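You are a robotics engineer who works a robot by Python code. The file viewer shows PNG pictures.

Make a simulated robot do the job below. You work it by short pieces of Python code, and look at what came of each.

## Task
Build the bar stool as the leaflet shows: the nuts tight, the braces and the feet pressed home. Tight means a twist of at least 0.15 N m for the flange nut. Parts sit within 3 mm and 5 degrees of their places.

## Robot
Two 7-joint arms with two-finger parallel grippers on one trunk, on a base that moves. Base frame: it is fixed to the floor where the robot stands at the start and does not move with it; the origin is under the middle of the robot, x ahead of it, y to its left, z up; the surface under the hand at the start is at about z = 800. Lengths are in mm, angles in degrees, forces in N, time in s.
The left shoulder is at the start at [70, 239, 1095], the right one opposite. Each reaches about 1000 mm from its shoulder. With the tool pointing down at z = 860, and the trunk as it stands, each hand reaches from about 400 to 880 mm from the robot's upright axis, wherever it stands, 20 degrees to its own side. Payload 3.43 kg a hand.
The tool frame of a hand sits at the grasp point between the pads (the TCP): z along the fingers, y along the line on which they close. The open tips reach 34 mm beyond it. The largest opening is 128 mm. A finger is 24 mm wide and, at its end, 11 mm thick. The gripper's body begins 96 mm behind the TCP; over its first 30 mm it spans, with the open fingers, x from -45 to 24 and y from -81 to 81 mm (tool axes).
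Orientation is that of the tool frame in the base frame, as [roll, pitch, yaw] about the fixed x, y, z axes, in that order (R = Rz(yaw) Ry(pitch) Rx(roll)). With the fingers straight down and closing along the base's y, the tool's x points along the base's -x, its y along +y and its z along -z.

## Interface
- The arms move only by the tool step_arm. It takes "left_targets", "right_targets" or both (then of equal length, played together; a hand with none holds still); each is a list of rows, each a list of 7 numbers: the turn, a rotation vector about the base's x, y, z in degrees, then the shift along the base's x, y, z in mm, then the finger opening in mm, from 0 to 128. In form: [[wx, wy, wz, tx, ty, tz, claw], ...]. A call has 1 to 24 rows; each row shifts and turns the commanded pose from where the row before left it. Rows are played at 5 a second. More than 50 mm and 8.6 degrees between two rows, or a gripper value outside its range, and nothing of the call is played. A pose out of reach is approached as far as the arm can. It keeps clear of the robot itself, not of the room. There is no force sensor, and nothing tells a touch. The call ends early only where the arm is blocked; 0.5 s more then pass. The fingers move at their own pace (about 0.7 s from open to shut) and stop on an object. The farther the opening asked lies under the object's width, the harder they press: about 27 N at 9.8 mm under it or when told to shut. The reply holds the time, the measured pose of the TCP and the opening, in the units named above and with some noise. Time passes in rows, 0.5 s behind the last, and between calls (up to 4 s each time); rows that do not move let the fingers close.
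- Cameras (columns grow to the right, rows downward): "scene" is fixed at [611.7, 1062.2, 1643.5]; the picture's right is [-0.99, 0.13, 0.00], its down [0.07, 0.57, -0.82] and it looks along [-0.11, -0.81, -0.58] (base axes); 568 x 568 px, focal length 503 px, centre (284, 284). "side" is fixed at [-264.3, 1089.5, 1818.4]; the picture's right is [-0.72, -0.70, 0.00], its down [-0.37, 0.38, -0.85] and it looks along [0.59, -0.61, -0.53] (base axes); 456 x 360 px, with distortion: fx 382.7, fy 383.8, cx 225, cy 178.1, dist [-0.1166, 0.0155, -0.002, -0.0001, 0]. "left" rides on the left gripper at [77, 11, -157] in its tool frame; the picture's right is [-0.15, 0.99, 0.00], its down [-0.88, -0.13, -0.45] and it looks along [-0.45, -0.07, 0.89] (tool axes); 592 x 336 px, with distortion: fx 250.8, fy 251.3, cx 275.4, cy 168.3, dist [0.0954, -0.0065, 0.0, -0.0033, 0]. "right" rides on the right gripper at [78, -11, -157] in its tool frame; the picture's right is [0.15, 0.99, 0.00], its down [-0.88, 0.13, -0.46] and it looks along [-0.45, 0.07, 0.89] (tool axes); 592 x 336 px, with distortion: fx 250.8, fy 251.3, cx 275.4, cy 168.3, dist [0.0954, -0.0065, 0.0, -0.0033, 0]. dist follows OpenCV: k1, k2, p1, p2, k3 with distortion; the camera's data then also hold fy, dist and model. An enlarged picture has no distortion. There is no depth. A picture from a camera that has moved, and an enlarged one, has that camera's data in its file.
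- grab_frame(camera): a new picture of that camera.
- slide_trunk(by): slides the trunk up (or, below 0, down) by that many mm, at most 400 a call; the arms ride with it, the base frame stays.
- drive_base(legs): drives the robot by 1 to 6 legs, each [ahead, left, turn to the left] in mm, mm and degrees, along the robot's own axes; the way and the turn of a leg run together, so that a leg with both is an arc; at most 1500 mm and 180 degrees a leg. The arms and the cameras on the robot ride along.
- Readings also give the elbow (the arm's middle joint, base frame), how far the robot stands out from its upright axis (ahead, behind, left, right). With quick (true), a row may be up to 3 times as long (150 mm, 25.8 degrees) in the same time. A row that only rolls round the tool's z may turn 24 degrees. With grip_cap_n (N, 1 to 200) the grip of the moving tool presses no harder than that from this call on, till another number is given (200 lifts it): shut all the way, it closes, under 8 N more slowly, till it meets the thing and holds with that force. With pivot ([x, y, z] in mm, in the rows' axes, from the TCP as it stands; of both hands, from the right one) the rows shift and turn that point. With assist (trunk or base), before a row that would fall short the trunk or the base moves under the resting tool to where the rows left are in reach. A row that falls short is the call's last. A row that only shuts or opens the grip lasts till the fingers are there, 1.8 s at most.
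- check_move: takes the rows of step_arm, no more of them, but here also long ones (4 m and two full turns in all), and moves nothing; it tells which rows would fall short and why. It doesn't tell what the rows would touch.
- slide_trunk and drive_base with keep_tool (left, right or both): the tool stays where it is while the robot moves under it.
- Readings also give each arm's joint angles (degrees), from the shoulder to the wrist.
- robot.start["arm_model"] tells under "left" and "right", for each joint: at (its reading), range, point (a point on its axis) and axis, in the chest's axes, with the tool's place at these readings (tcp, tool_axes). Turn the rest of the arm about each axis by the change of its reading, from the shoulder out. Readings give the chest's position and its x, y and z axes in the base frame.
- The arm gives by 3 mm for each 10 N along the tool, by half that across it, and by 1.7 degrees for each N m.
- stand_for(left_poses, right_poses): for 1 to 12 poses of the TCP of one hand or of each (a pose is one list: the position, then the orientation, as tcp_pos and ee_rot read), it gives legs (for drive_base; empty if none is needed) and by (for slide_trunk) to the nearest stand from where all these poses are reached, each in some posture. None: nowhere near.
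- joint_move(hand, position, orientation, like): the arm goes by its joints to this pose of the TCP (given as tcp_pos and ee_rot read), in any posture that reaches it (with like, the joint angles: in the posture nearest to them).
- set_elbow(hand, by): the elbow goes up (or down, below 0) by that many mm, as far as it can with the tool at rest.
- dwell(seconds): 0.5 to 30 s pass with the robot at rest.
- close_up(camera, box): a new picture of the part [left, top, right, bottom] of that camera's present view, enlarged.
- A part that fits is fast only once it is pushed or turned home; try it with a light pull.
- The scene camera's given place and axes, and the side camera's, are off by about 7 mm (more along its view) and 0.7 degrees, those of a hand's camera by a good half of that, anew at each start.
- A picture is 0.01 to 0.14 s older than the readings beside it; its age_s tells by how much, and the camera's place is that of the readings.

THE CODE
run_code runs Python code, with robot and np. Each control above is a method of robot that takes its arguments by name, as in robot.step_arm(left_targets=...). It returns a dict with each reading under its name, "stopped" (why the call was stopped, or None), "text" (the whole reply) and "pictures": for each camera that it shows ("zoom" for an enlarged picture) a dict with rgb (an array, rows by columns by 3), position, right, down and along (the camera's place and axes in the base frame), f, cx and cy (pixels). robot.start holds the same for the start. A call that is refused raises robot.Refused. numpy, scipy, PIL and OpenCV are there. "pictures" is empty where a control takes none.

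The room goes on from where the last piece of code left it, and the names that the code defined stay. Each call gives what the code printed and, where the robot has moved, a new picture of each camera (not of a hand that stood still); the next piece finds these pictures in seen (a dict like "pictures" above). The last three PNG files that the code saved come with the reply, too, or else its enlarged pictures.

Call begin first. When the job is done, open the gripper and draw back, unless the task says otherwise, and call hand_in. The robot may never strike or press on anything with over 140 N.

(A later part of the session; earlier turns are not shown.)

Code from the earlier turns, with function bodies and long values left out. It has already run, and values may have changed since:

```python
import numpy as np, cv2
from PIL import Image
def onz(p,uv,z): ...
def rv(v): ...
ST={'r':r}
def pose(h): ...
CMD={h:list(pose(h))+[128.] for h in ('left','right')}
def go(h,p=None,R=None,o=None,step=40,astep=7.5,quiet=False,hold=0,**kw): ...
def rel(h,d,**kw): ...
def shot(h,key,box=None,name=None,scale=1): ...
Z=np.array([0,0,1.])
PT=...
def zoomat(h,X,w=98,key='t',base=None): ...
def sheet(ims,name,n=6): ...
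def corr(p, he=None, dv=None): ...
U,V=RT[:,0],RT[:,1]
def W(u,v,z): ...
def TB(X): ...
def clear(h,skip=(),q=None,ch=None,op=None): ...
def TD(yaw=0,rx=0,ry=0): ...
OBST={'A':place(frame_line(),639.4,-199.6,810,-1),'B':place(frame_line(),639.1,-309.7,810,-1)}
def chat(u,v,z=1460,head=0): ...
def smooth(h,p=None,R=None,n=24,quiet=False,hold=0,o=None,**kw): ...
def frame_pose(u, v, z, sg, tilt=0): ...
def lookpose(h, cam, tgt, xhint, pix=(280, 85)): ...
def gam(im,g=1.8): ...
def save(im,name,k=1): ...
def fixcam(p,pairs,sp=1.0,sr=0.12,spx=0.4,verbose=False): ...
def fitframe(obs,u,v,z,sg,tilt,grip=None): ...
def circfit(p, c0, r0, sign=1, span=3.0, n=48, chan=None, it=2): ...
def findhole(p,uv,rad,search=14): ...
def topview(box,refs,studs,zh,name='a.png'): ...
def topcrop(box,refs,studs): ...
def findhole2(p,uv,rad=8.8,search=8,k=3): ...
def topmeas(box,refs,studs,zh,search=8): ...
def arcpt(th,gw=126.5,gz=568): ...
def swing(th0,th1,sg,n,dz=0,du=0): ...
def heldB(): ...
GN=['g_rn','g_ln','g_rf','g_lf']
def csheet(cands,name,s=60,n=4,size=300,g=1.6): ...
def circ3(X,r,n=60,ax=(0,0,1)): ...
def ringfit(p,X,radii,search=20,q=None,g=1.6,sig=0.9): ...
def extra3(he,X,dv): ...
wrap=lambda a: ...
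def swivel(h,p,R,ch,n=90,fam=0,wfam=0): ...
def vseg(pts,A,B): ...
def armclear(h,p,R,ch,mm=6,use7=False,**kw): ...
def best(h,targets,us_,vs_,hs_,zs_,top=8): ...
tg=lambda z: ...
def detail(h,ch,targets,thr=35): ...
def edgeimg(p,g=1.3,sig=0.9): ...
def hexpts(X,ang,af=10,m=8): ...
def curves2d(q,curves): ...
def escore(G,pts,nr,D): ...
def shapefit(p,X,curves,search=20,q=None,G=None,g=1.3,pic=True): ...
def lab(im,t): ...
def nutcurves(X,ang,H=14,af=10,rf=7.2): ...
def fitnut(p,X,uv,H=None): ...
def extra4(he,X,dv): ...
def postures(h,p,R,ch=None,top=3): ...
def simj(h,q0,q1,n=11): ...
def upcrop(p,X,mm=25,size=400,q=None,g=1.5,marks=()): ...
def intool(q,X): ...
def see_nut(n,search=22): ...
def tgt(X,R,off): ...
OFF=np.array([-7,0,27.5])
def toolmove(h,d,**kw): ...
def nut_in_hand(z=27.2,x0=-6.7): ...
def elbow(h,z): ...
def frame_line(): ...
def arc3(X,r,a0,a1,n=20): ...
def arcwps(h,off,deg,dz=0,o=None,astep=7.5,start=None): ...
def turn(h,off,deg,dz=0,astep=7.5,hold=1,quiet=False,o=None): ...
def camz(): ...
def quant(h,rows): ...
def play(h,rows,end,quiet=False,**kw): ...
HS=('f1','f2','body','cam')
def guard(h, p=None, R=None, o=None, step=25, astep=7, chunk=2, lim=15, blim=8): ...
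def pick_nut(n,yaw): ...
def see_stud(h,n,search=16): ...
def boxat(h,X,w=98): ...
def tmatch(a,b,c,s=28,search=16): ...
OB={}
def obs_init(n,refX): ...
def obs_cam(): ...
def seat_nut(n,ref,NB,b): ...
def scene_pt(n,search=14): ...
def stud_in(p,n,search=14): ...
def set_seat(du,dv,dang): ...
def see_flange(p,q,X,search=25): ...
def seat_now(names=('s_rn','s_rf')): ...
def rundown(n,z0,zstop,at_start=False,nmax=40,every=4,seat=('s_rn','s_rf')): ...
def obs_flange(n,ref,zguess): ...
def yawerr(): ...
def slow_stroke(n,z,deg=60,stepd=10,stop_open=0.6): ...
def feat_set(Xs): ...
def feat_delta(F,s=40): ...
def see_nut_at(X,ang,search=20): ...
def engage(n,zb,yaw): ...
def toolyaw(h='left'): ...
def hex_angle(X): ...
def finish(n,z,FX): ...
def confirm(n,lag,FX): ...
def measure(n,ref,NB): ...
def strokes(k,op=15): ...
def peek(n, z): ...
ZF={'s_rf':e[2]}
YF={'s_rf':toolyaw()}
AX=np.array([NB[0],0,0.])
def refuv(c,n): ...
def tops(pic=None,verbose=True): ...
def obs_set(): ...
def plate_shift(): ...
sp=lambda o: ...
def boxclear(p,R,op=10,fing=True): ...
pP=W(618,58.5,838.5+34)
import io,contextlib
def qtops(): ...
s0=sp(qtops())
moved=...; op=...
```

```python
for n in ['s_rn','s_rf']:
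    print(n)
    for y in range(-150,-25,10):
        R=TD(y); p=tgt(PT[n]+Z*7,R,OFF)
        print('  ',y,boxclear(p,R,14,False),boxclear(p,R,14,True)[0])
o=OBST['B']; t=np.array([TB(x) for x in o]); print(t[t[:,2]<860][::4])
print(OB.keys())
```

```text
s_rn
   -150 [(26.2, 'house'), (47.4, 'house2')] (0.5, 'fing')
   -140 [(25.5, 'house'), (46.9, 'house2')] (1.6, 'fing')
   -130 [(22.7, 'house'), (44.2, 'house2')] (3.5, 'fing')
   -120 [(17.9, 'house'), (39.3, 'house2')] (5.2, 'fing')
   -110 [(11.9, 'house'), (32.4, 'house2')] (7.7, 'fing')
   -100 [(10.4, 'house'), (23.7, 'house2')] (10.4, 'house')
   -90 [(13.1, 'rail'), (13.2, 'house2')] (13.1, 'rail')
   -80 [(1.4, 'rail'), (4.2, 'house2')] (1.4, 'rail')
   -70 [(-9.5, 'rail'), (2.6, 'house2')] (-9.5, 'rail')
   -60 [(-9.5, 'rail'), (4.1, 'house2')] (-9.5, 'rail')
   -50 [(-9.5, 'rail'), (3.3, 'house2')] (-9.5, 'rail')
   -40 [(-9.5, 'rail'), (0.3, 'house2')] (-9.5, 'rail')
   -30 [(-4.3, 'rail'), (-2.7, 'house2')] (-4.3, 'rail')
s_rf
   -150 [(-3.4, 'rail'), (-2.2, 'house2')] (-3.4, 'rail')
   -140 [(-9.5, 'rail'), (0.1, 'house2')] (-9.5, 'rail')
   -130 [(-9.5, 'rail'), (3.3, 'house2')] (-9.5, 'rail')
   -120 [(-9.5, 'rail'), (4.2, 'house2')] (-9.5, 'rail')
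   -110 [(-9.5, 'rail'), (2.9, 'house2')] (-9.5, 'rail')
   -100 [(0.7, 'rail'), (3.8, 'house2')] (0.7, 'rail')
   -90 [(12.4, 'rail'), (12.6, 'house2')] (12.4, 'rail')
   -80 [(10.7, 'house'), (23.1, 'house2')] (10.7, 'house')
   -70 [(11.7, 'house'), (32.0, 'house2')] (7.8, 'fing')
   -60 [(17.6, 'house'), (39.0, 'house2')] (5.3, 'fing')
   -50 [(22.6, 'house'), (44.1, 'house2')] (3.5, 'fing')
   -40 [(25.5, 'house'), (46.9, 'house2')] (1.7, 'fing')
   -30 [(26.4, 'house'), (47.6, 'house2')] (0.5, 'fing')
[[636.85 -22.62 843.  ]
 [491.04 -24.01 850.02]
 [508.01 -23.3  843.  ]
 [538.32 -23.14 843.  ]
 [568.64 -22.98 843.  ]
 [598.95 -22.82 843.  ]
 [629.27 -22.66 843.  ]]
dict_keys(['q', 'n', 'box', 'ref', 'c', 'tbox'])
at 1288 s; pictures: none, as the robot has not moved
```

```python
guard('left',W(565,70,925),TD(-30))
guard('left',W(560,50,925),TD(-89))
OFF=np.array([-7.5,0,27.5]); AX=np.array([-7.5,0,0])
guard('left',tgt(PT['s_rn']+Z*7,TD(-92),[-7,0,34+30]),TD(-92),o=17,blim=5)
a,im=hex_angle(PT['s_rn']+Z*7); print(a)
sheet([im],'a.png',1)
```

```text
at [566.41  69.23 925.  ] err [ 1.41 -0.77  0.  ] hand (21.9, 'rail') arm (76, 'fore', 'A') q [ 82.  20. -92.  88.  83. -85.  64.] elb [ 552.  405. 1198.]
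at [561.44  49.14 923.2 ] err [ 1.44 -0.86 -1.8 ] hand (53.8, 'rail') arm (76, 'fore', 'A') q [ 84.  17. -94.  85.  85. -84.   5.] elb [ 549.  384. 1205.]
at [526.42  12.38 911.4 ] err [ 1.58  0.54 -0.29] hand (18.9, 'rail') arm (44, 'wrist', 'B') q [ 83.  12. -95.  84.  84. -82.   6.] elb [ 536.  345. 1198.]
4.0
at 1296 s; pictures: scene, left, side, a.png
```

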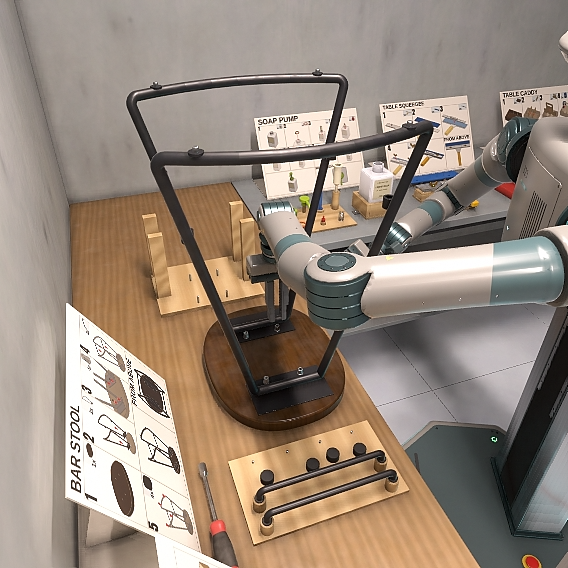

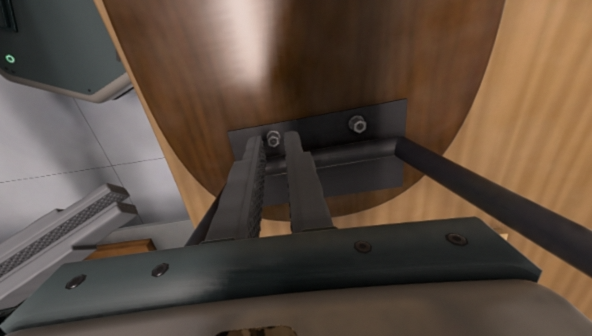

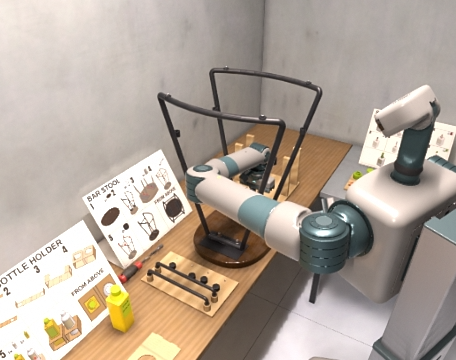

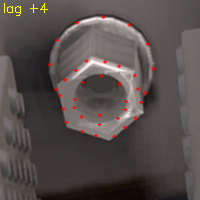

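```python
def engage2(n,zb,yaw,h=6,op=15):
    X=PT[n]+Z*(zb+13.2); Rn=TD(yaw)
    go('left',tgt(X,Rn,[OFF[0],0,34+h]),Rn,o=op,step=8,hold=1,quiet=True)
    t,im=see_nut_at(X,yaw); d=t-OFF
    toolmove('left',np.r_[d[:2],0],step=3,hold=1,quiet=True)
    toolmove('left',np.r_[0,0,d[2]],step=3,hold=1,quiet=True)
    for i in range(2):
        t,im2=see_nut_at(X,yaw)
        if np.abs(t-OFF).max()>0.6: toolmove('left',(t-OFF)*0.8,step=2,hold=1,quiet=True)
        else: break
    return [im,im2]
ims=engage2('s_rn',-6.18,-89)
done,hit=slow_stroke('s_rn',-6.18)
go('left',o=12.6,hold=2,quiet=True); print(ST['r']['left_opening'])
a,im=hex_angle(PT['s_rn']+Z*6.85); ims.append(im)
rel('left',Z*10,step=5,quiet=True)
sheet(ims,'a.png',3); print(done,hit,a,sp(qtops()))
```

```text
nut at [523.57   5.35 847.71] in tool [-7.91 -2.49 39.62] 4.67
nut at [523.73   3.78 847.71] in tool [-6.35 -0.2  27.81] 4.77
nut at [522.77   5.56 847.71] in tool [-7.39  0.37 27.47] 4.63
[(0, 9.2, 0.2), (10, 9.2, 0.2), (20, 9.2, -0.0), (30, 9.2, 0.3), (40, 9.2, 0.1), (50, 9.2, 0.2), (60, 9.2, 0.3)]
12.3
60 False 2.0 (np.float64(241.48028091500538), np.float64(240.26211555865663))
at 1309 s; pictures: scene, left, side, a.png
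```

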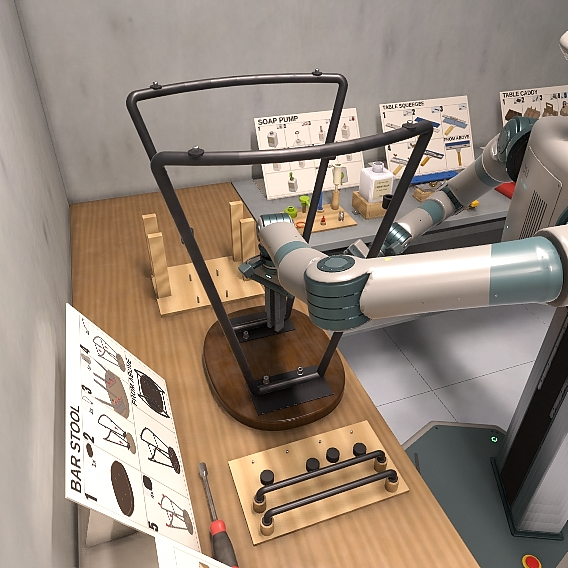

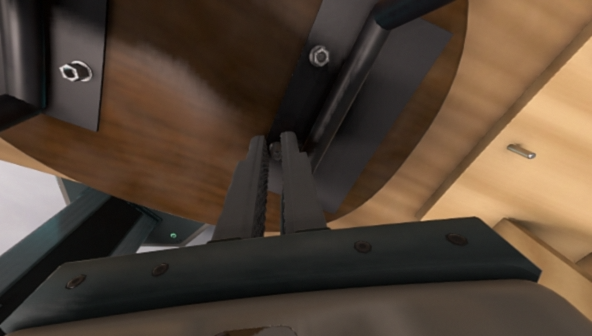

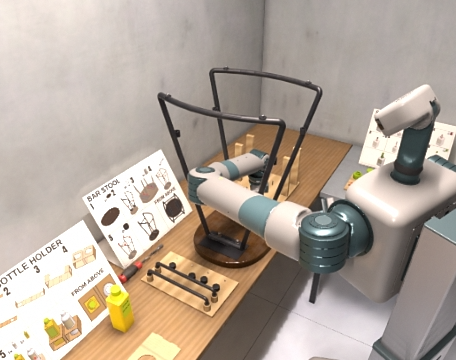

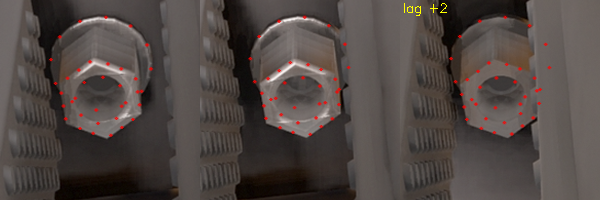

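```python
o1=tops('a.png'); o2=tops()
print({n:np.round(TB(o2[n]),1).tolist() for n in GN})
```

```text
r du,dv,yaw,tilt [ 0.18  3.57  0.6   0.02 -0.01] res [ 0.   0.1  0.  -0.3  0.  -0.2  0.   0.1 -0.2  0.  -0.   1.1]
l du,dv,yaw,tilt [-1.84  3.44  0.05  0.01 -0.  ] res [-0.2  0.   0.5 -0.1 -0.1  0.  -0.   0.1  0.   0.   0.  -0. ]
{'k_rn': [385.3, -39.7, 1263.2], 'k_ln': [382.6, 201.8, 1262.9], 'k_rf': [744.1, -36.9, 1263.3], 'k_lf': [741.8, 203.4, 1263.3]}
spacing near 241.48 far 240.26
r du,dv,yaw,tilt [ 0.19  3.57  0.6   0.02 -0.01] res [ 0.   0.1  0.  -0.3 -0.  -0.2  0.   0.1 -0.2  0.  -0.   1.1]
l du,dv,yaw,tilt [-1.84  3.43  0.05  0.01 -0.  ] res [-0.2  0.   0.5 -0.1 -0.1  0.  -0.   0.1  0.   0.   0.  -0. ]
{'k_rn': [385.3, -39.7, 1263.2], 'k_ln': [382.6, 201.8, 1262.9], 'k_rf': [744.1, -36.9, 1263.3], 'k_lf': [741.8, 203.4, 1263.3]}
spacing near 241.48 far 240.26
{'g_rn': [403.1, -93.2, 1414.0], 'g_ln': [399.8, 255.3, 1413.9], 'g_rf': [727.2, -91.0, 1414.0], 'g_lf': [724.0, 257.6, 1414.2]}
at 1309 s; pictures: a.png
```

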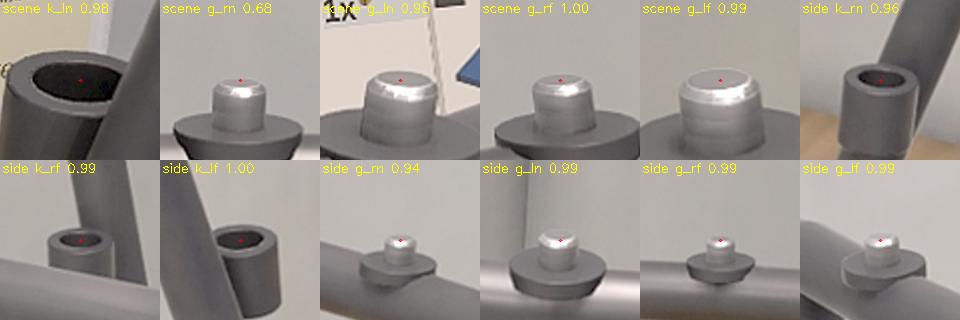

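```python
for u in (520,530,540):
    print(u,[(y,boxclear(W(u,8,873),TD(y),76,False)[0]) for y in (-190,-180,-170,-20,-10,0,10)])
def TL(yaw,t): return TD(yaw)@rv(np.array([0,-t,0.]))
print(TB(TL(-90,12)[:,2]))
for t in (8,12,16):
  print('tilt',t)
  for n,ys in (('s_rn',(-66,-70,-74,-78,-90,-100,-110,-120,-135)),('s_rf',(-45,-60,-70,-80,-90,-102,-106,-110,-114))):
    print('  ',n,[(y,boxclear(tgt(PT[n]+Z*7,TL(y,t),[-8.5,0,27.5]),TL(y,t),14,False)[0][0]) for y in ys])
p=zoomat('left',PT['s_rf']+W(-30,-12,0),200,'t'); save(gam(p['rgb']),'a.png') if False else Image.fromarray(gam(p['rgb'])).save('a.png')
```

```text
520 [(-190, (4.0, 'house')), (-180, (4.3, 'house')), (-170, (10.0, 'house')), (-20, (7.8, 'house2')), (-10, (17.0, 'house2')), (0, (23.7, 'cam')), (10, (10.5, 'cam'))]
530 [(-190, (10.6, 'house')), (-180, (13.5, 'house')), (-170, (19.4, 'house')), (-20, (16.7, 'rail')), (-10, (26.7, 'house2')), (0, (23.7, 'cam')), (10, (8.8, 'cam'))]
540 [(-190, (19.0, 'house')), (-180, (23.1, 'house')), (-170, (29.1, 'house')), (-20, (25.9, 'rail')), (-10, (36.3, 'house2')), (0, (23.7, 'cam')), (10, (7.1, 'cam'))]
[ 0.   -0.21 -0.98]
tilt 8
   s_rn [(-66, 2.6), (-70, 7.8), (-74, 12.8), (-78, 17.8), (-90, 22.3), (-100, 25.4), (-110, 30.7), (-120, 37.3), (-135, 42.8)]
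   s_rf [(-45, 42.7), (-60, 37.0), (-70, 30.4), (-80, 25.2), (-90, 22.3), (-102, 17.0), (-106, 12.0), (-110, 6.9), (-114, 1.7)]
tilt 12
   s_rn [(-66, 11.1), (-70, 16.3), (-74, 21.4), (-78, 25.4), (-90, 28.6), (-100, 33.5), (-110, 39.6), (-120, 46.2), (-135, 38.5)]
   s_rf [(-45, 38.7), (-60, 45.9), (-70, 39.3), (-80, 33.2), (-90, 28.5), (-102, 25.5), (-106, 20.6), (-110, 15.5), (-114, 10.3)]
tilt 16
   s_rn [(-66, 19.7), (-70, 24.9), (-74, 28.7), (-78, 30.1), (-90, 35.8), (-100, 41.9), (-110, 48.5), (-120, 50.8), (-135, 35.6)]
   s_rf [(-45, 36.0), (-60, 51.2), (-70, 48.2), (-80, 41.6), (-90, 35.6), (-102, 29.2), (-106, 28.6), (-110, 24.0), (-114, 18.8)]
at 1309 s; pictures: a.png
```

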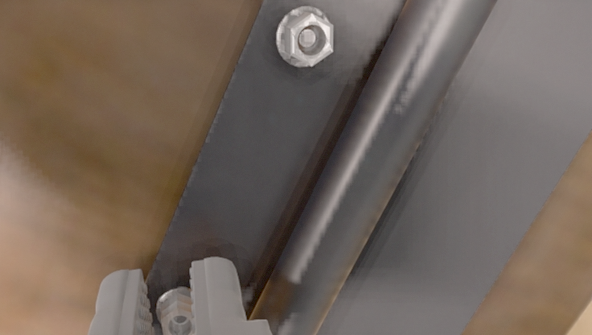

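```python
rel('left',Z*25,step=12,quiet=True)
guard('left',W(555,45,928),TD(-100),o=14)
guard('left',W(555,45,928),TD(-5))
guard('left',W(530,5,905),TD(-5),o=82)
t,im=see_nut_at(PT['s_rn']+Z*6.85,-147)
print(TB(pose('left')[0]))
```

```text
at [554.65  45.45 927.3 ] err [-0.35  0.45 -0.7 ] hand (25.5, 'fing') arm (53, 'wrist', 'B') q [ 86.  16. -96.  86.  86. -82.  -5.] elb [ 549.  380. 1212.]
at [554.09  44.34 927.9 ] err [-0.91 -0.66 -0.1 ] hand (42.1, 'rail') arm (73, 'fore', 'A') q [ 84.  16. -94.  86.  84. -84.  90.] elb [ 547.  380. 1203.]
at [530.89   4.49 904.2 ] err [ 0.89 -0.51 -0.8 ] hand (20.0, 'fing') arm (41, 'wrist', 'B') q [ 82.  11. -94.  82.  82. -83.  92.] elb [ 534.  341. 1185.]
nut at [523.36   4.71 847.54] in tool [ 6.6  -0.36 57.59] 6.22
[530.89   4.49 904.2 ]
at 1321 s; pictures: scene, left, side, 2064_zoom.png
```

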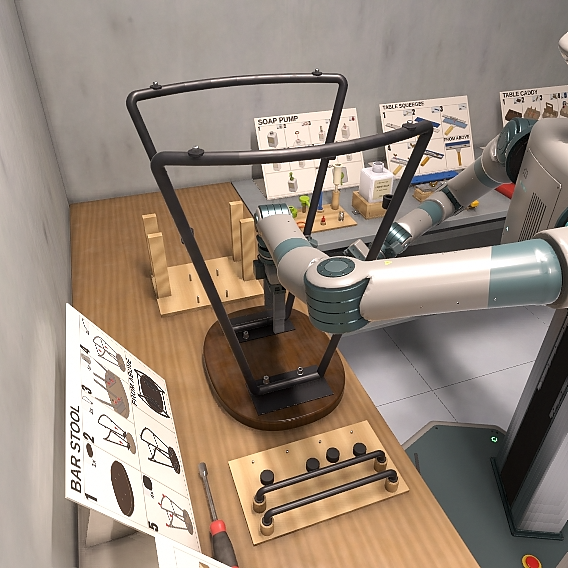

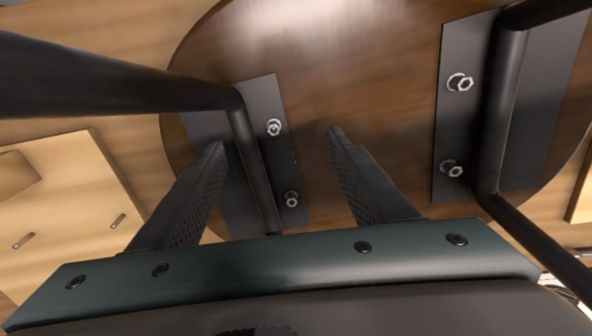

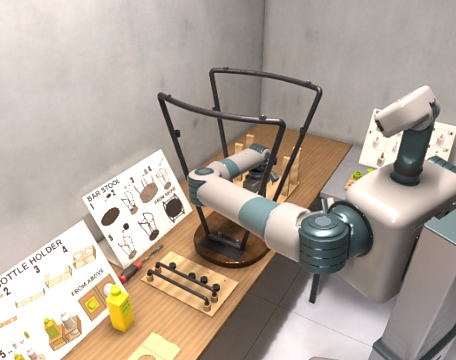

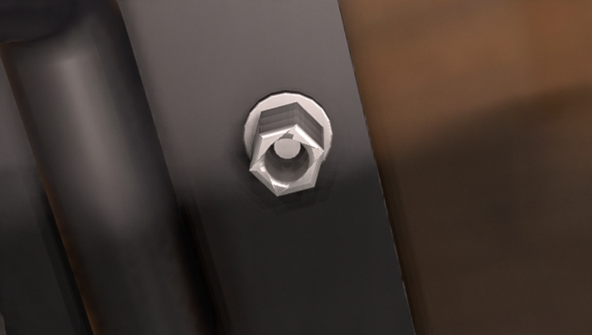

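```python
go('left',W(530,5,872.5),step=10,hold=1)
print(sp(qtops()))
for op in np.arange(76,62,-0.6):
    go('left',o=float(op),hold=2,quiet=True)
    s=sp(qtops()); print(round(op,1),ST['r']['left_opening'],np.round(s,2))
    if s[0]<240.65: break
```

```text
left pos [516.1 122.1 872. ] err [ 0.38 -0.2  -0.5 ] roterr [-0.09 -0.11  0.1 ] open 81.5 q [ 79.1  10.2 -95.6  79.9  80.5 -80.6  91.1] elb [ 441.2  448.6 1171.6] chestz 1252.6
(np.float64(241.47684524595047), np.float64(240.25728432718546))
76.0 75.6 [241.46 240.26]
75.4 75.6 [241.46 240.26]
74.8 74.7 [241.37 240.24]
74.2 74.8 [241.37 240.24]
73.6 74.3 [240.95 240.18]
73.0 73.3 [240.53 240.15]
at 1327 s; pictures: scene, left, side, 2168_zoom.png, 2169_zoom.png, 2170_zoom.png
```

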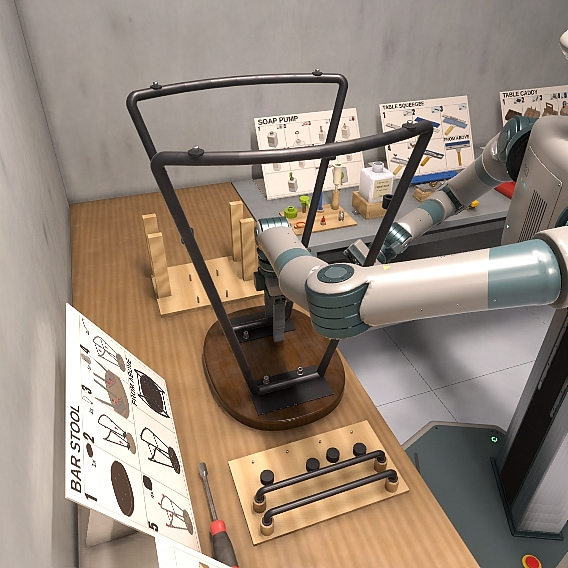

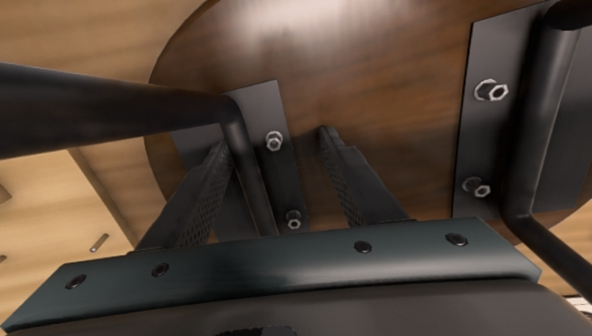

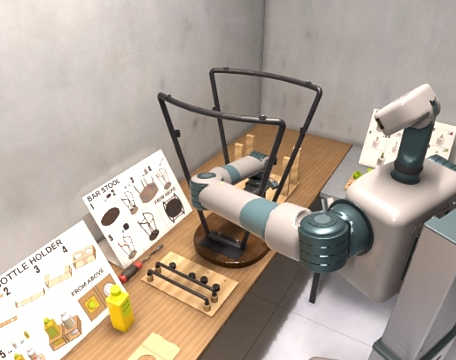

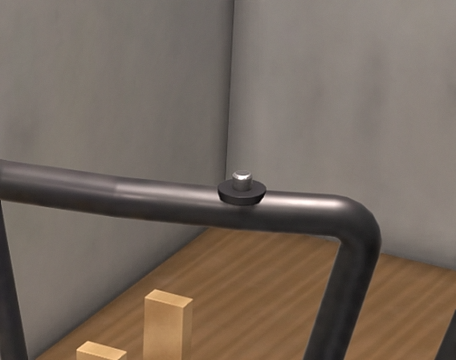

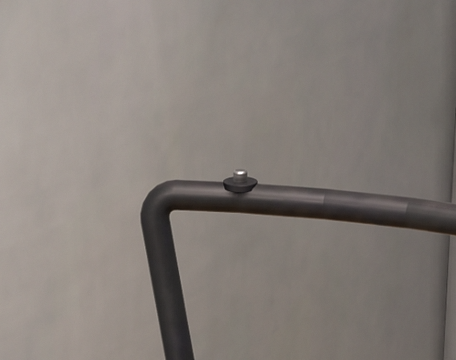

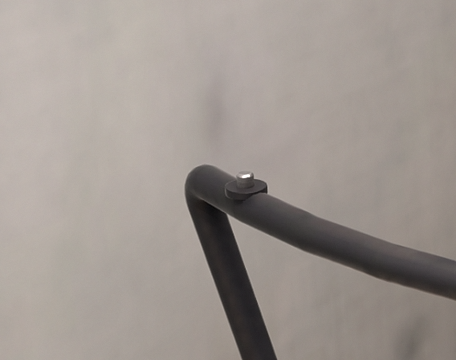

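```python
go('left',o=84,hold=2,quiet=True); print(np.round(sp(qtops()),2))
go('left',W(530,5,910),step=12,quiet=True)
guard('left',W(552,45,928),TD(-5),o=15)
guard('left',W(545,45,925),TL(-87,12))
PT['s_rn']=W(523.4,4.9,840.7)
OFF=np.array([-9.3,0,28.3]); AX=OFF.copy()
def engage3(n,zb,yaw,h=6,op=15,t_=12):
    X=PT[n]+Z*(zb+13.2); Rn=TL(yaw,t_)
    go('left',tgt(X,Rn,OFF)+Z*(6+h),Rn,o=op,step=8,hold=1,quiet=True)
    t,im=see_nut_at(X,yaw); d=Rn@(t-OFF)
    rel('left',d*[1,1,0],step=3,hold=1,quiet=True)
    rel('left',d*[0,0,1],step=3,hold=1,quiet=True)
    for i in range(3):
        t,im2=see_nut_at(X,yaw)
        if np.abs(t-OFF).max()>0.6 and i<2: toolmove('left',(t-OFF)*0.7,step=2,hold=1,quiet=True)
        else: break
    return [im,im2]
guard('left',tgt(PT['s_rn']+Z*6.85,TL(-87,12),OFF)+Z*25,TL(-87,12))
ims=engage3('s_rn',-6.35,-87)
sheet(ims,'a.png',2); print(np.round(sp(qtops()),2))
```

```text
[240.54 240.16]
at [551.05  44.93 929.  ] err [-0.95 -0.07  1.  ] hand (21.3, 'fing') arm (72, 'fore', 'A') q [ 84.  16. -94.  86.  85. -84.  91.] elb [ 549.  379. 1206.]
at [544.71  45.45 925.  ] err [-0.29  0.45  0.  ] hand (39.5, 'rail') arm (68, 'fore', 'A') q [ 84.  23. -96.  96.  81. -71.  12.] elb [ 556.  428. 1204.]
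at [523.19  20.7  897.5 ] err [ 0.57  0.84 -0.8 ] hand (21.6, 'fing') arm (51, 'fore', 'A') q [ 82.  19. -97.  94.  78. -70.  16.] elb [ 550.  400. 1185.]
nut at [523.56   4.43 847.55] in tool [-6.92 -0.99 39.47] 5.36
nut at [522.73   2.91 847.55] in tool [-9.49  0.01 28.54] 5.22
[240.53 240.16]
at 1339 s; pictures: scene, left, side, a.png
```

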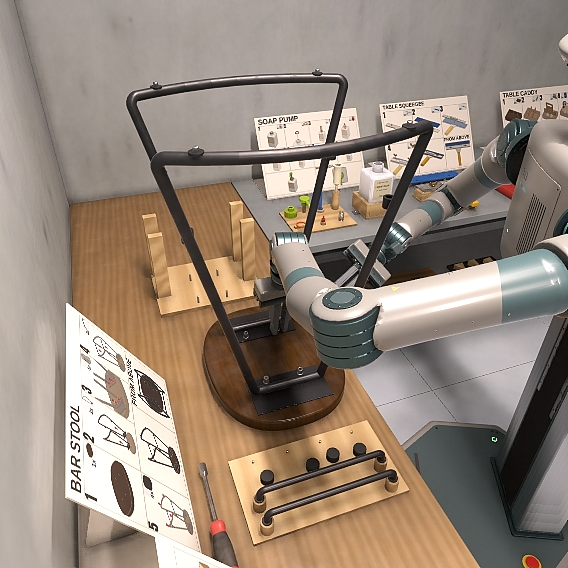

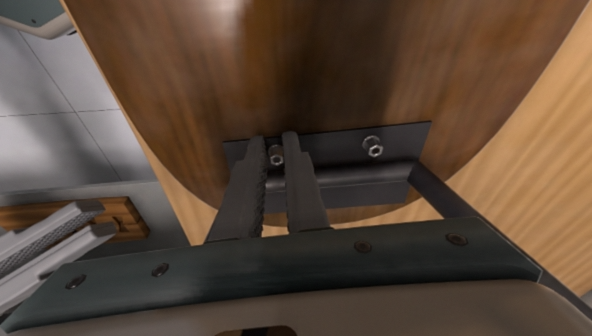

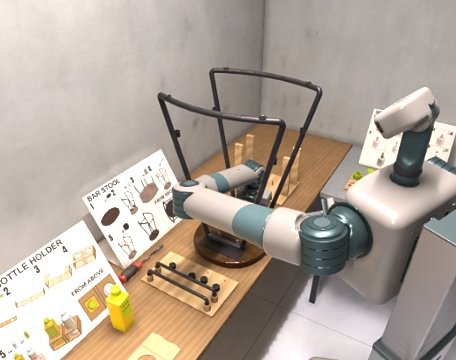

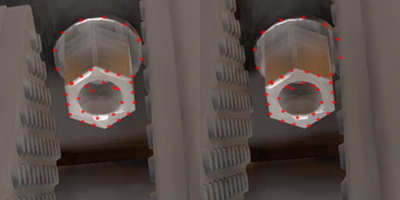

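```python
done,hit=slow_stroke('s_rn',-6.35,deg=40)
print(np.round(sp(qtops()),2))
go('left',o=12.6,hold=2,quiet=True); print(ST['r']['left_opening'],np.round(sp(qtops()),2))
a,im=hex_angle(PT['s_rn']+Z*6.75); t,im2=see_nut_at(PT['s_rn']+Z*6.75,toolyaw())
rel('left',Z*11,step=6,quiet=True)
turn('left',AX,30,quiet=True,o=15); print(clear('left',HS))
turn('left',AX,30,quiet=True); print(clear('left',HS),boxclear(*pose('left'),15,False),toolyaw())
sheet([im,im2],'a.png',2)
```

```text
[(0, 9.3, 0.24), (10, 9.3, 0.26), (20, 9.3, 0.3), (30, 9.3, 0.08), (40, 9.3, -0.1)]
[240.56 240.19]
12.2 [240.56 240.19]
nut at [523.43   4.31 847.45] in tool [-9.4  -0.48 29.36] 4.47
[(54, 'fore', 'A'), (59, 'fore2', 'A')]
[(36, 'fore', 'A'), (40, 'fore2', 'A')] [(13.7, 'rail'), (18.0, 'house2')] -67.0
at 1349 s; pictures: scene, left, side, a.png
```

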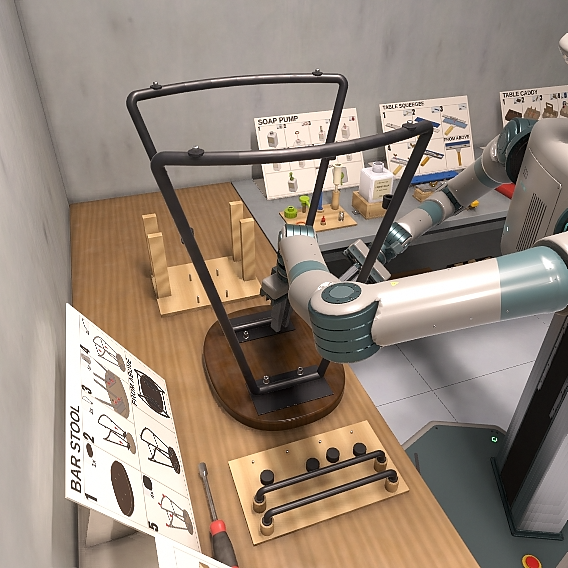

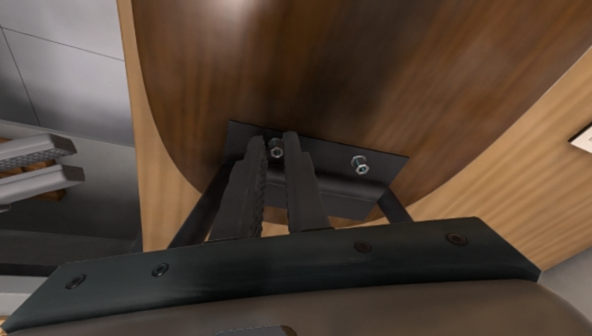

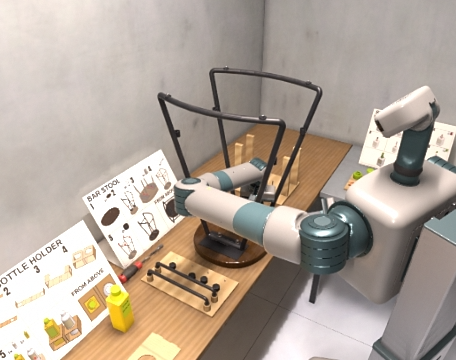

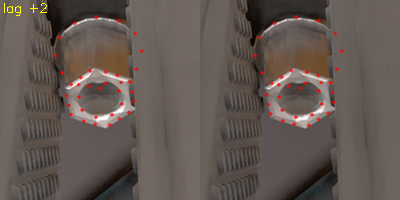

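```python
def recentre(n,z):
    X=PT[n]+Z*(z+13.2); R=CMD['left'][1]
    t,im=see_nut_at(X,toolyaw()); d=R@(t-OFF)
    if np.linalg.norm(d[:2])>0.5: rel('left',d*[1,1,0],step=3,hold=1,quiet=True)
    rel('left',d*[0,0,1],step=4,hold=1,quiet=True)
    for i in range(3):
        t,im2=see_nut_at(X,toolyaw())
        if np.abs(t-OFF).max()>0.7 and i<2: toolmove('left',(t-OFF)*0.7,step=2,hold=1,quiet=True)
        else: break
    return im2
def finish2(n,z,kmax=6):
    IM=[]
    for k in range(kmax):
        IM.append(recentre(n,z))
        done,hit=slow_stroke(n,z); z=max(z-done/360,-6.85)
        if hit: print('HIT at',toolyaw()); break
        go('left',o=12.6,hold=2,quiet=True); a,im=hex_angle(PT[n]+Z*(z+13.2)); IM.append(im); s=sp(qtops())
        print('stroke',k,'lag',a,'z~',round(z,2),np.round(s,2))
        if abs(a)>6 or abs(s[0]-240.3)>0.7 or abs(s[1]-240.3)>0.7: break
        rel('left',Z*11,step=6,quiet=True); turn('left',AX,60,quiet=True,o=15)
    return z,hit,IM
z,hit,IM=finish2('s_rn',-6.46); sheet(IM,'a.png',6); print(z,hit,np.round(sp(qtops()),2))
```

```text
nut at [523.25   4.47 847.44] in tool [-7.44  0.44 38.78] 5.39
nut at [522.78   3.73 847.44] in tool [-8.96  0.16 28.82] 5.36
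[(0, 9.4, 0.08), (10, 9.4, 0.28), (20, 9.4, 0.28), (30, 9.4, 0.26), (40, 9.4, 0.16), (50, 9.4, -0.02), (60, 9.4, 0.06)]
stroke 0 lag 2.0 z~ -6.63 [240.56 240.2 ]
nut at [523.18   4.6  847.27] in tool [-7.25 -0.07 39.65] 5.36
nut at [524.84   4.05 847.27] in tool [-9.78  0.38 28.76] 5.33
[(0, 9.5, 0.3), (10, 9.5, 0.08), (20, 9.5, 0.2), (30, 9.5, -0.02), (40, 9.5, 0.16), (50, 9.5, 0.12), (60, 9.5, -0.06)]
stroke 1 lag 0.0 z~ -6.79 [240.56 240.18]
nut at [524.15   3.87 847.11] in tool [-7.43  0.18 39.84] 5.42
nut at [523.26   5.85 847.11] in tool [-8.41  0.16 26.26] 5.04
nut at [522.27   4.87 847.11] in tool [-10.02  -0.34  28.55] 5.05
nut at [522.21   4.76 847.11] in tool [-9.98 -0.44 28.63] 5.27
[(0, 9.3, 0.1), (10, 9.3, -0.02), (20, 9.3, 0.08), (30, 9.3, 0.48), (40, 9.3, 0.26), (50, 9.4, 0.14), (60, 9.4, 0.06)]
stroke 2 lag 2.0 z~ -6.85 [240.53 240.16]
nut at [524.5    3.98 847.05] in tool [-7.41 -0.1  40.49] 5.03
nut at [524.14   3.68 847.05] in tool [-8.41 -0.11 27.3 ] 5.13
nut at [524.38   3.11 847.05] in tool [-9.02 -0.15 27.42] 5.29
nut at [524.13   4.62 847.05] in tool [-9.82 -0.91 29.06] 5.43
[(0, 9.2, 0.1), (10, 9.2, 0.42), (20, 9.2, 0.46), (30, 9.3, 0.4), (40, 10.1, 0.2)]
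HIT at -107.0
-6.85 True [240.48 240.13]
at 1399 s; pictures: scene, left, side, a.png
```

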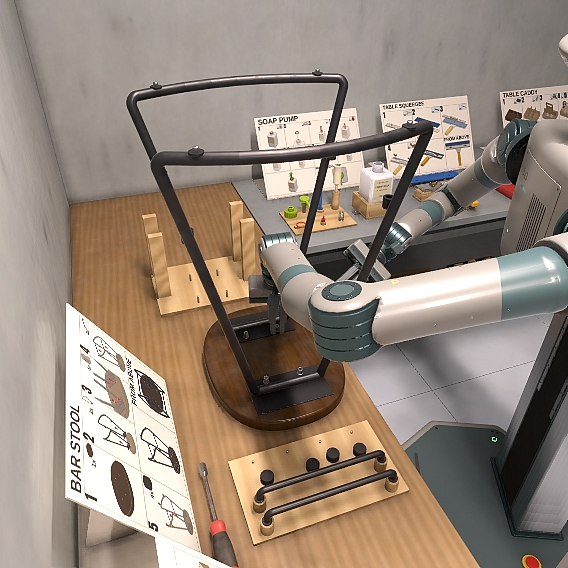

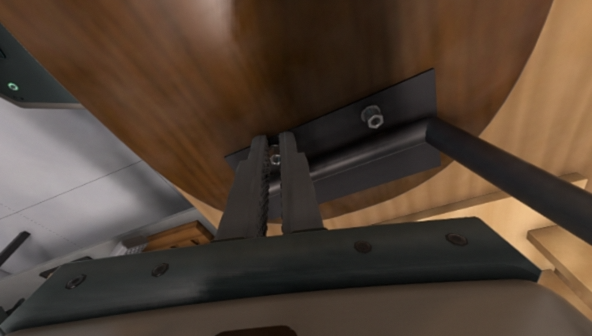

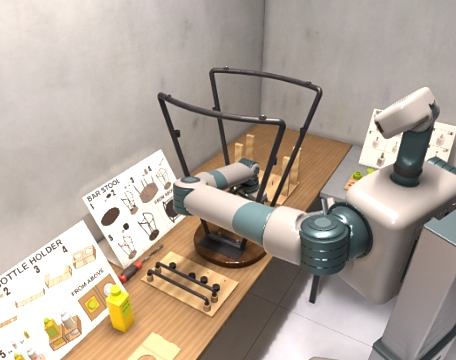

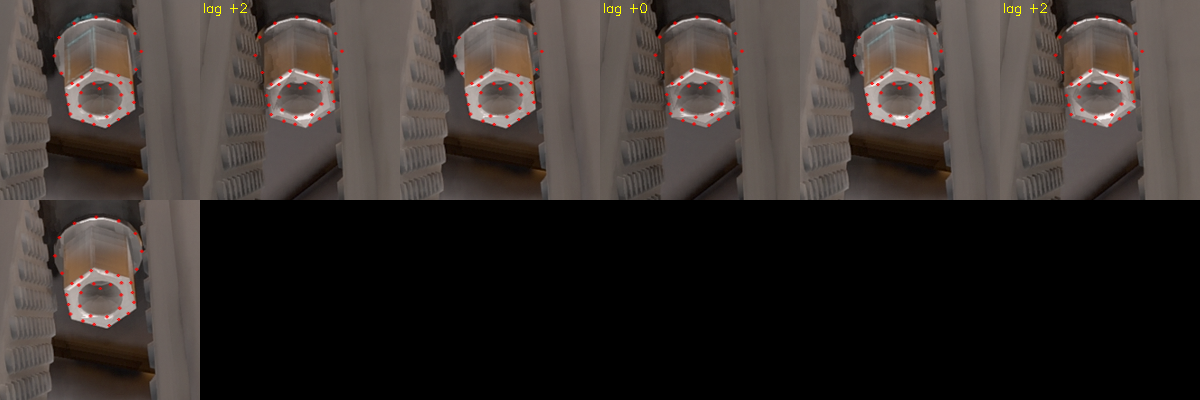

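```python
p=shot('left','t'); q=corr(p)
FX=[onz(q,(224,156),833.7),onz(q,(435,69),833.7),PT['s_rf']+Z*7]; print([TB(x) for x in FX])
F=feat_set(FX); y0=yawerr()
go('left',o=14,hold=2,quiet=True); feat_delta(F); print('reading',y0-yawerr())
a,im=hex_angle(PT['s_rn']+Z*6.35); print(a)
turn('left',AX,a,quiet=True)
OFF=np.array([-7.3,0,27.6]); AX=OFF.copy()
im1=recentre('s_rn',-6.85)
done,hit=slow_stroke('s_rn',-6.85,deg=20,stepd=5,stop_open=1.6)
F=feat_set(FX); e0=yawerr(); go('left',o=14,hold=2,quiet=True); feat_delta(F); print('reading',e0-yawerr())
a,im2=hex_angle(PT['s_rn']+Z*6.35); print('turned',done,'lag',a,toolyaw(),np.round(sp(qtops()),2))
sheet([im,im1,im2],'a.png',3)
```

```text
[array([479.82,  18.24, 833.7 ]), array([648.6 ,  16.48, 833.7 ]), array([604.62,   5.23, 847.77])]
shift [ 0.3   0.4  -0.15] rot [ 0.04  0.02 -0.12] res 0.06 match [1.   1.   0.99] => twist 0.073 N m
reading 0.020000000000000018
10.0
nut at [524.05   4.17 847.05] in tool [-10.05  -0.56  29.18] 5.03
nut at [522.89   3.14 847.05] in tool [-7.54  0.19 27.99] 4.86
[(0, 9.1, -0.22), (5, 9.4, 0.56), (10, 9.3, 0.68), (15, 10.0, 0.28), (20, 10.1, 0.36)]
shift [-0.04 -0.02 -0.  ] rot [ 0.06  0.1  -0.63] res 0.07 match [1.   0.99 1.  ] => twist 0.372 N m
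reading 0.6
turned 20 lag 16.0 -117.0 [240.5  240.15]
at 1407 s; pictures: scene, left, side, a.png
```

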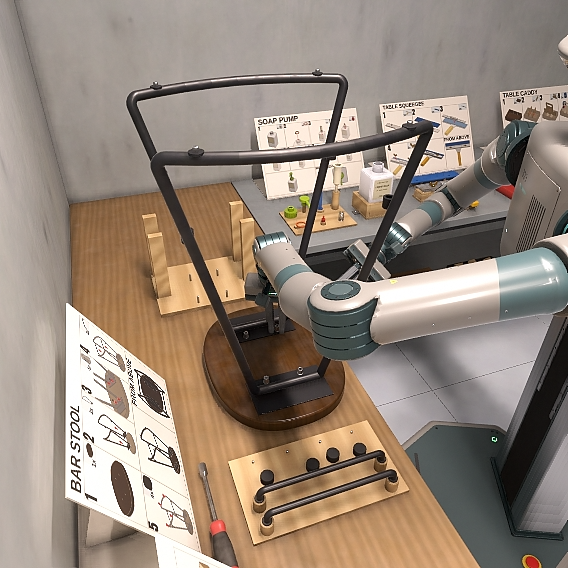

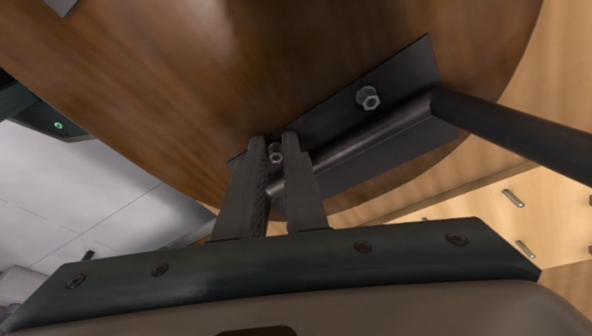

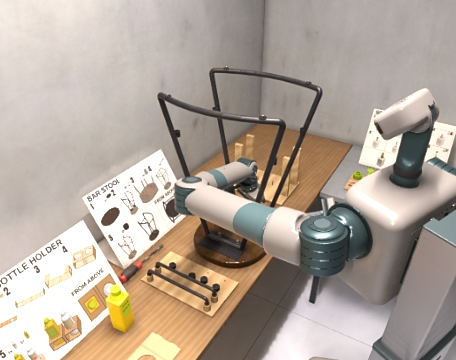

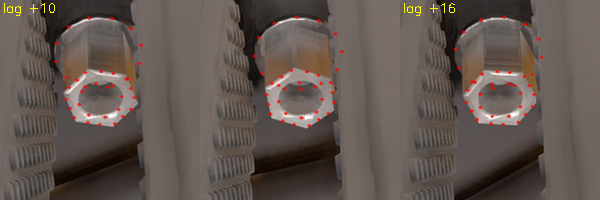

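```python
rel('left',Z*25,step=8,quiet=True)
OFF=np.array([-8.8,0,28.0]); AX=OFF.copy()
PT['s_rf']=W(603.6,5.0,840.7)
guard('left',tgt(PT['s_rn']+Z*7,TL(-93,12),OFF)+Z*28+V*5,TL(-93,12),o=15)
guard('left',tgt(PT['s_rf']+Z*7,TL(-93,12),OFF)+Z*28,TL(-93,12),o=15)
rel('left',-Z*16,step=8,hold=1,quiet=True)
a,im=hex_angle(PT['s_rf']+Z*7); print(a)
turn('left',AX,a,quiet=True)
im1=recentre('s_rf',-6.17)
deg=toolyaw()+113; print(deg)
done,hit=slow_stroke('s_rf',-6.17,deg=deg,stepd=deg/2)
go('left',o=12.6,hold=2,quiet=True); a,im2=hex_angle(PT['s_rf']+Z*7); print(a,toolyaw(),clear('left',HS),boxclear(*pose('left'),15,False))
rel('left',Z*11,step=6,quiet=True); turn('left',AX,60,quiet=True,o=15); print(clear('left',HS),np.round(sp(qtops()),2))
sheet([im,im1,im2],'a.png',3)
```

```text
at [525.04  23.87 899.5 ] err [ 0.88 -0.44 -1.76] hand (17.7, 'fing') arm (57, 'fore', 'A') q [ 84.  19. -99.  94.  81. -67.   8.] elb [ 550.  403. 1200.]
at [603.44  19.6  900.4 ] err [-0.92  0.19 -0.86] hand (22.8, 'fing') arm (61, 'wrist', 'B') q [ 83.  19. -96.  79.  86. -68.  -7.] elb [ 549.  397. 1194.]
0.0
nut at [603.77   4.21 847.73] in tool [-7.38 -1.21 40.62] 4.83
nut at [603.57   3.82 847.73] in tool [-9.11  0.28 27.78] 5.3
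20.0
[(0, 9.3, 0.18), (np.float64(10.0), 9.3, 0.06), (np.float64(20.0), 9.3, -0.2)]
0.0 -113.0 [(41, 'wrist', 'B'), (56, 'fore', 'A')] [(7.5, 'rail'), (12.2, 'house2')]
[(70, 'fore', 'A'), (72, 'wrist', 'B')] [240.48 240.12]
at 1422 s; pictures: scene, left, side, a.png
```

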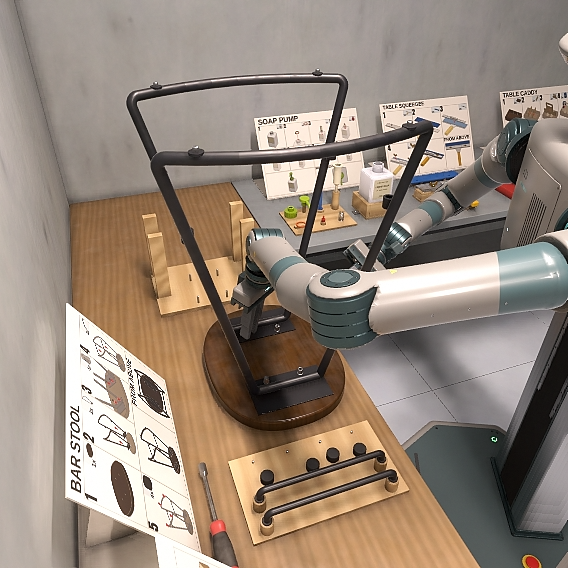

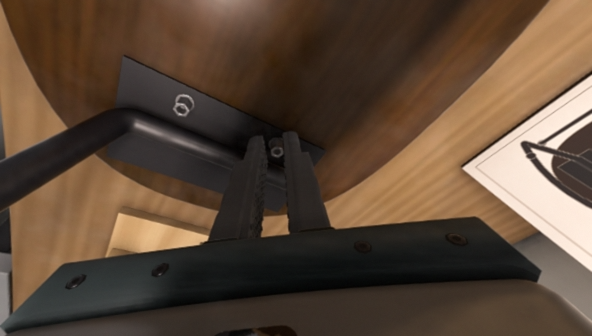

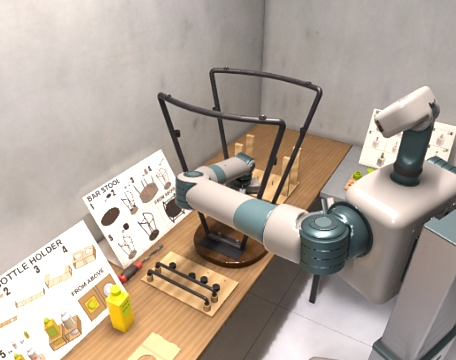

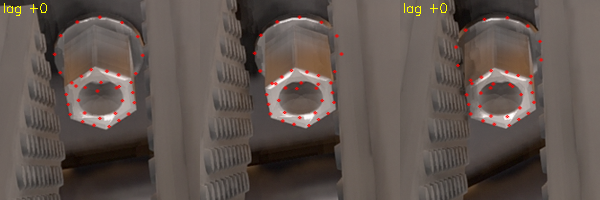

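```python
z,hit,IM=finish2('s_rf',-6.22,kmax=8); sheet(IM,'a.png',6); print(z,hit,toolyaw(),np.round(sp(qtops()),2))
```

```text
nut at [604.53   4.32 847.68] in tool [-6.4   0.68 37.69] 5.22
nut at [602.61   5.72 847.68] in tool [-8.41  0.27 27.61] 5.14
[(0, 9.1, 0.02), (10, 9.1, 0.1), (20, 9.1, 0.18), (30, 9.1, -0.08), (40, 9.1, 0.04), (50, 9.1, 0.1), (60, 9.1, 0.14)]
stroke 0 lag 0.0 z~ -6.39 [240.47 240.08]
nut at [602.67   4.28 847.51] in tool [-6.39  0.47 38.57] 5.24
nut at [603.07   4.11 847.51] in tool [-8.26  0.03 27.87] 5.05
[(0, 9.1, -0.02), (10, 9.1, 0.32), (20, 9.1, 0.2), (30, 9.1, 0.22), (40, 9.1, 0.26), (50, 9.1, -0.14), (60, 9.1, -0.04)]
stroke 1 lag 2.0 z~ -6.55 [240.47 240.08]
nut at [603.58   3.38 847.35] in tool [-6.3  -0.66 40.05] 5.37
nut at [603.38   4.12 847.35] in tool [-9.31  0.64 27.27] 5.31
nut at [604.24   3.79 847.35] in tool [-9.26  0.35 27.43] 5.44
[(0, 9.0, 0.02), (10, 9.0, -0.02), (20, 9.0, 0.18), (30, 9.0, 0.32), (40, 9.0, 0.14), (50, 9.0, 0.16), (60, 9.0, -0.14)]
stroke 2 lag 2.0 z~ -6.72 [240.47 240.07]
nut at [603.46   4.38 847.18] in tool [-6.45  0.1  38.18] 4.99
nut at [603.86   4.87 847.18] in tool [-7.64  0.2  27.32] 5.1
nut at [604.16   4.37 847.18] in tool [-8.36  0.09 27.28] 5.23
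nut at [604.36   4.15 847.18] in tool [-10.31   0.03  29.39] 5.13
[(0, 9.3, 0.1), (10, 9.3, 0.26), (20, 9.3, 0.16), (30, 9.3, 0.02), (40, 9.3, 0.08), (50, 9.3, 0.18), (60, 9.3, 0.34)]
stroke 3 lag 4.0 z~ -6.85 [240.48 240.09]
nut at [603.19   3.49 847.05] in tool [-7.92  0.16 40.9 ] 5.14
nut at [604.25   4.99 847.05] in tool [-7.54  0.28 26.19] 4.94
nut at [602.9    3.6  847.05] in tool [-9.39 -0.49 28.89] 4.97
nut at [603.26   3.4  847.05] in tool [-9.84 -0.3  29.07] 4.84
[(0, 9.3, 0.46), (10, 9.3, 0.2), (20, 9.3, 0.4), (30, 9.3, 0.48), (40, 9.4, 0.28), (50, 9.4, 0.4), (60, 10.1, 0.44)]
HIT at -113.00000000000001
-6.85 True -113.00000000000001 [240.42 240.06]
at 1488 s; pictures: scene, left, side, a.png
```

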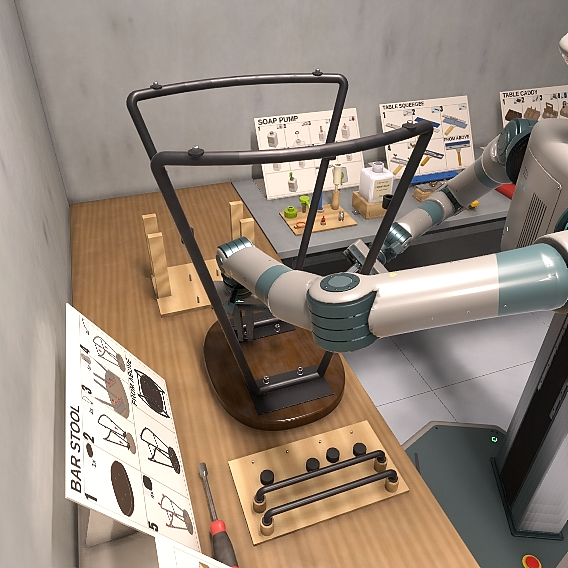

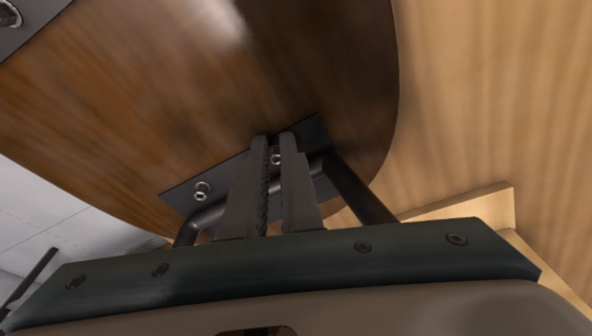

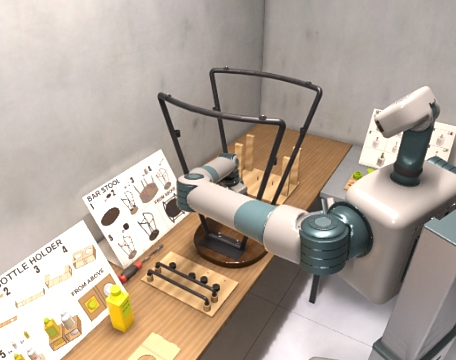

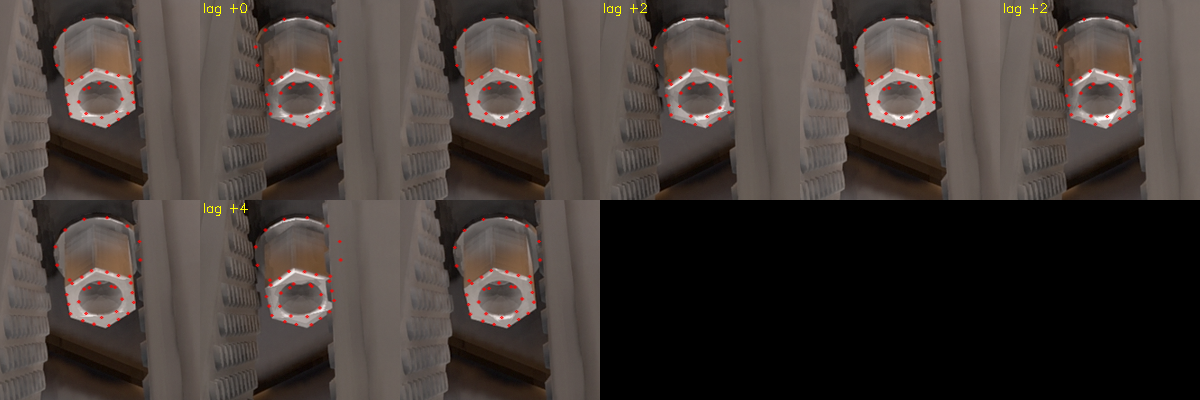

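```python
go('left',o=14,hold=2,quiet=True)
a,im=hex_angle(PT['s_rf']+Z*6.35); print(a)
rel('left',Z*10,step=5,quiet=True)
y=toolyaw()+a
OFF=np.array([-7.0,0,28.0]); AX=OFF.copy()
R=TL(y,15); print([(yy,boxclear(tgt(PT['s_rf']+Z*6.35,TL(yy,15),OFF),TL(yy,15),14,False)[0]) for yy in (y,y-10,y-16)])
go('left',tgt(PT['s_rf']+Z*6.35,R,OFF)+Z*11,R,o=15,hold=1,quiet=True)
im1=recentre('s_rf',-6.85)
FX=[W(479.8,18.2,833.7),W(648.6,16.5,833.7),PT['s_rn']+Z*6]
done,hit=slow_stroke('s_rf',-6.85,deg=16,stepd=4,stop_open=1.6)
F=feat_set(FX); e0=yawerr(); go('left',o=14,hold=2,quiet=True); feat_delta(F); print('reading',e0-yawerr())
a,im2=hex_angle(PT['s_rf']+Z*6.35); print('turned',done,'lag',a,toolyaw(),np.round(sp(qtops()),2))
sheet([im,im1,im2],'a.png',3)
```

```text
12.0
[(np.float64(-101.00000000000001), (28.9, 'house')), (np.float64(-111.00000000000001), (18.7, 'rail')), (np.float64(-117.00000000000001), (10.8, 'rail'))]
nut at [603.42   2.7  847.05] in tool [-6.01 -0.97 39.09] 5.54
nut at [604.09   5.6  847.05] in tool [-5.38 -0.79 26.44] 5.24
nut at [604.05   4.22 847.05] in tool [-7.39 -0.59 28.64] 5.47
[(0, 9.3, -0.05), (4, 9.4, 0.4), (8, 9.4, 0.45), (12, 9.6, 0.15), (16, 10.1, 0.4)]
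shift [-0.05 -0.31 -0.16] rot [ 0.07  0.1  -0.74] res 0.08 match [1.   0.99 0.99] => twist 0.435 N m
reading 0.6000000000000001
turned 16 lag 12.0 -117.00000000000001 [240.43 240.06]
at 1497 s; pictures: scene, left, side, a.png
```

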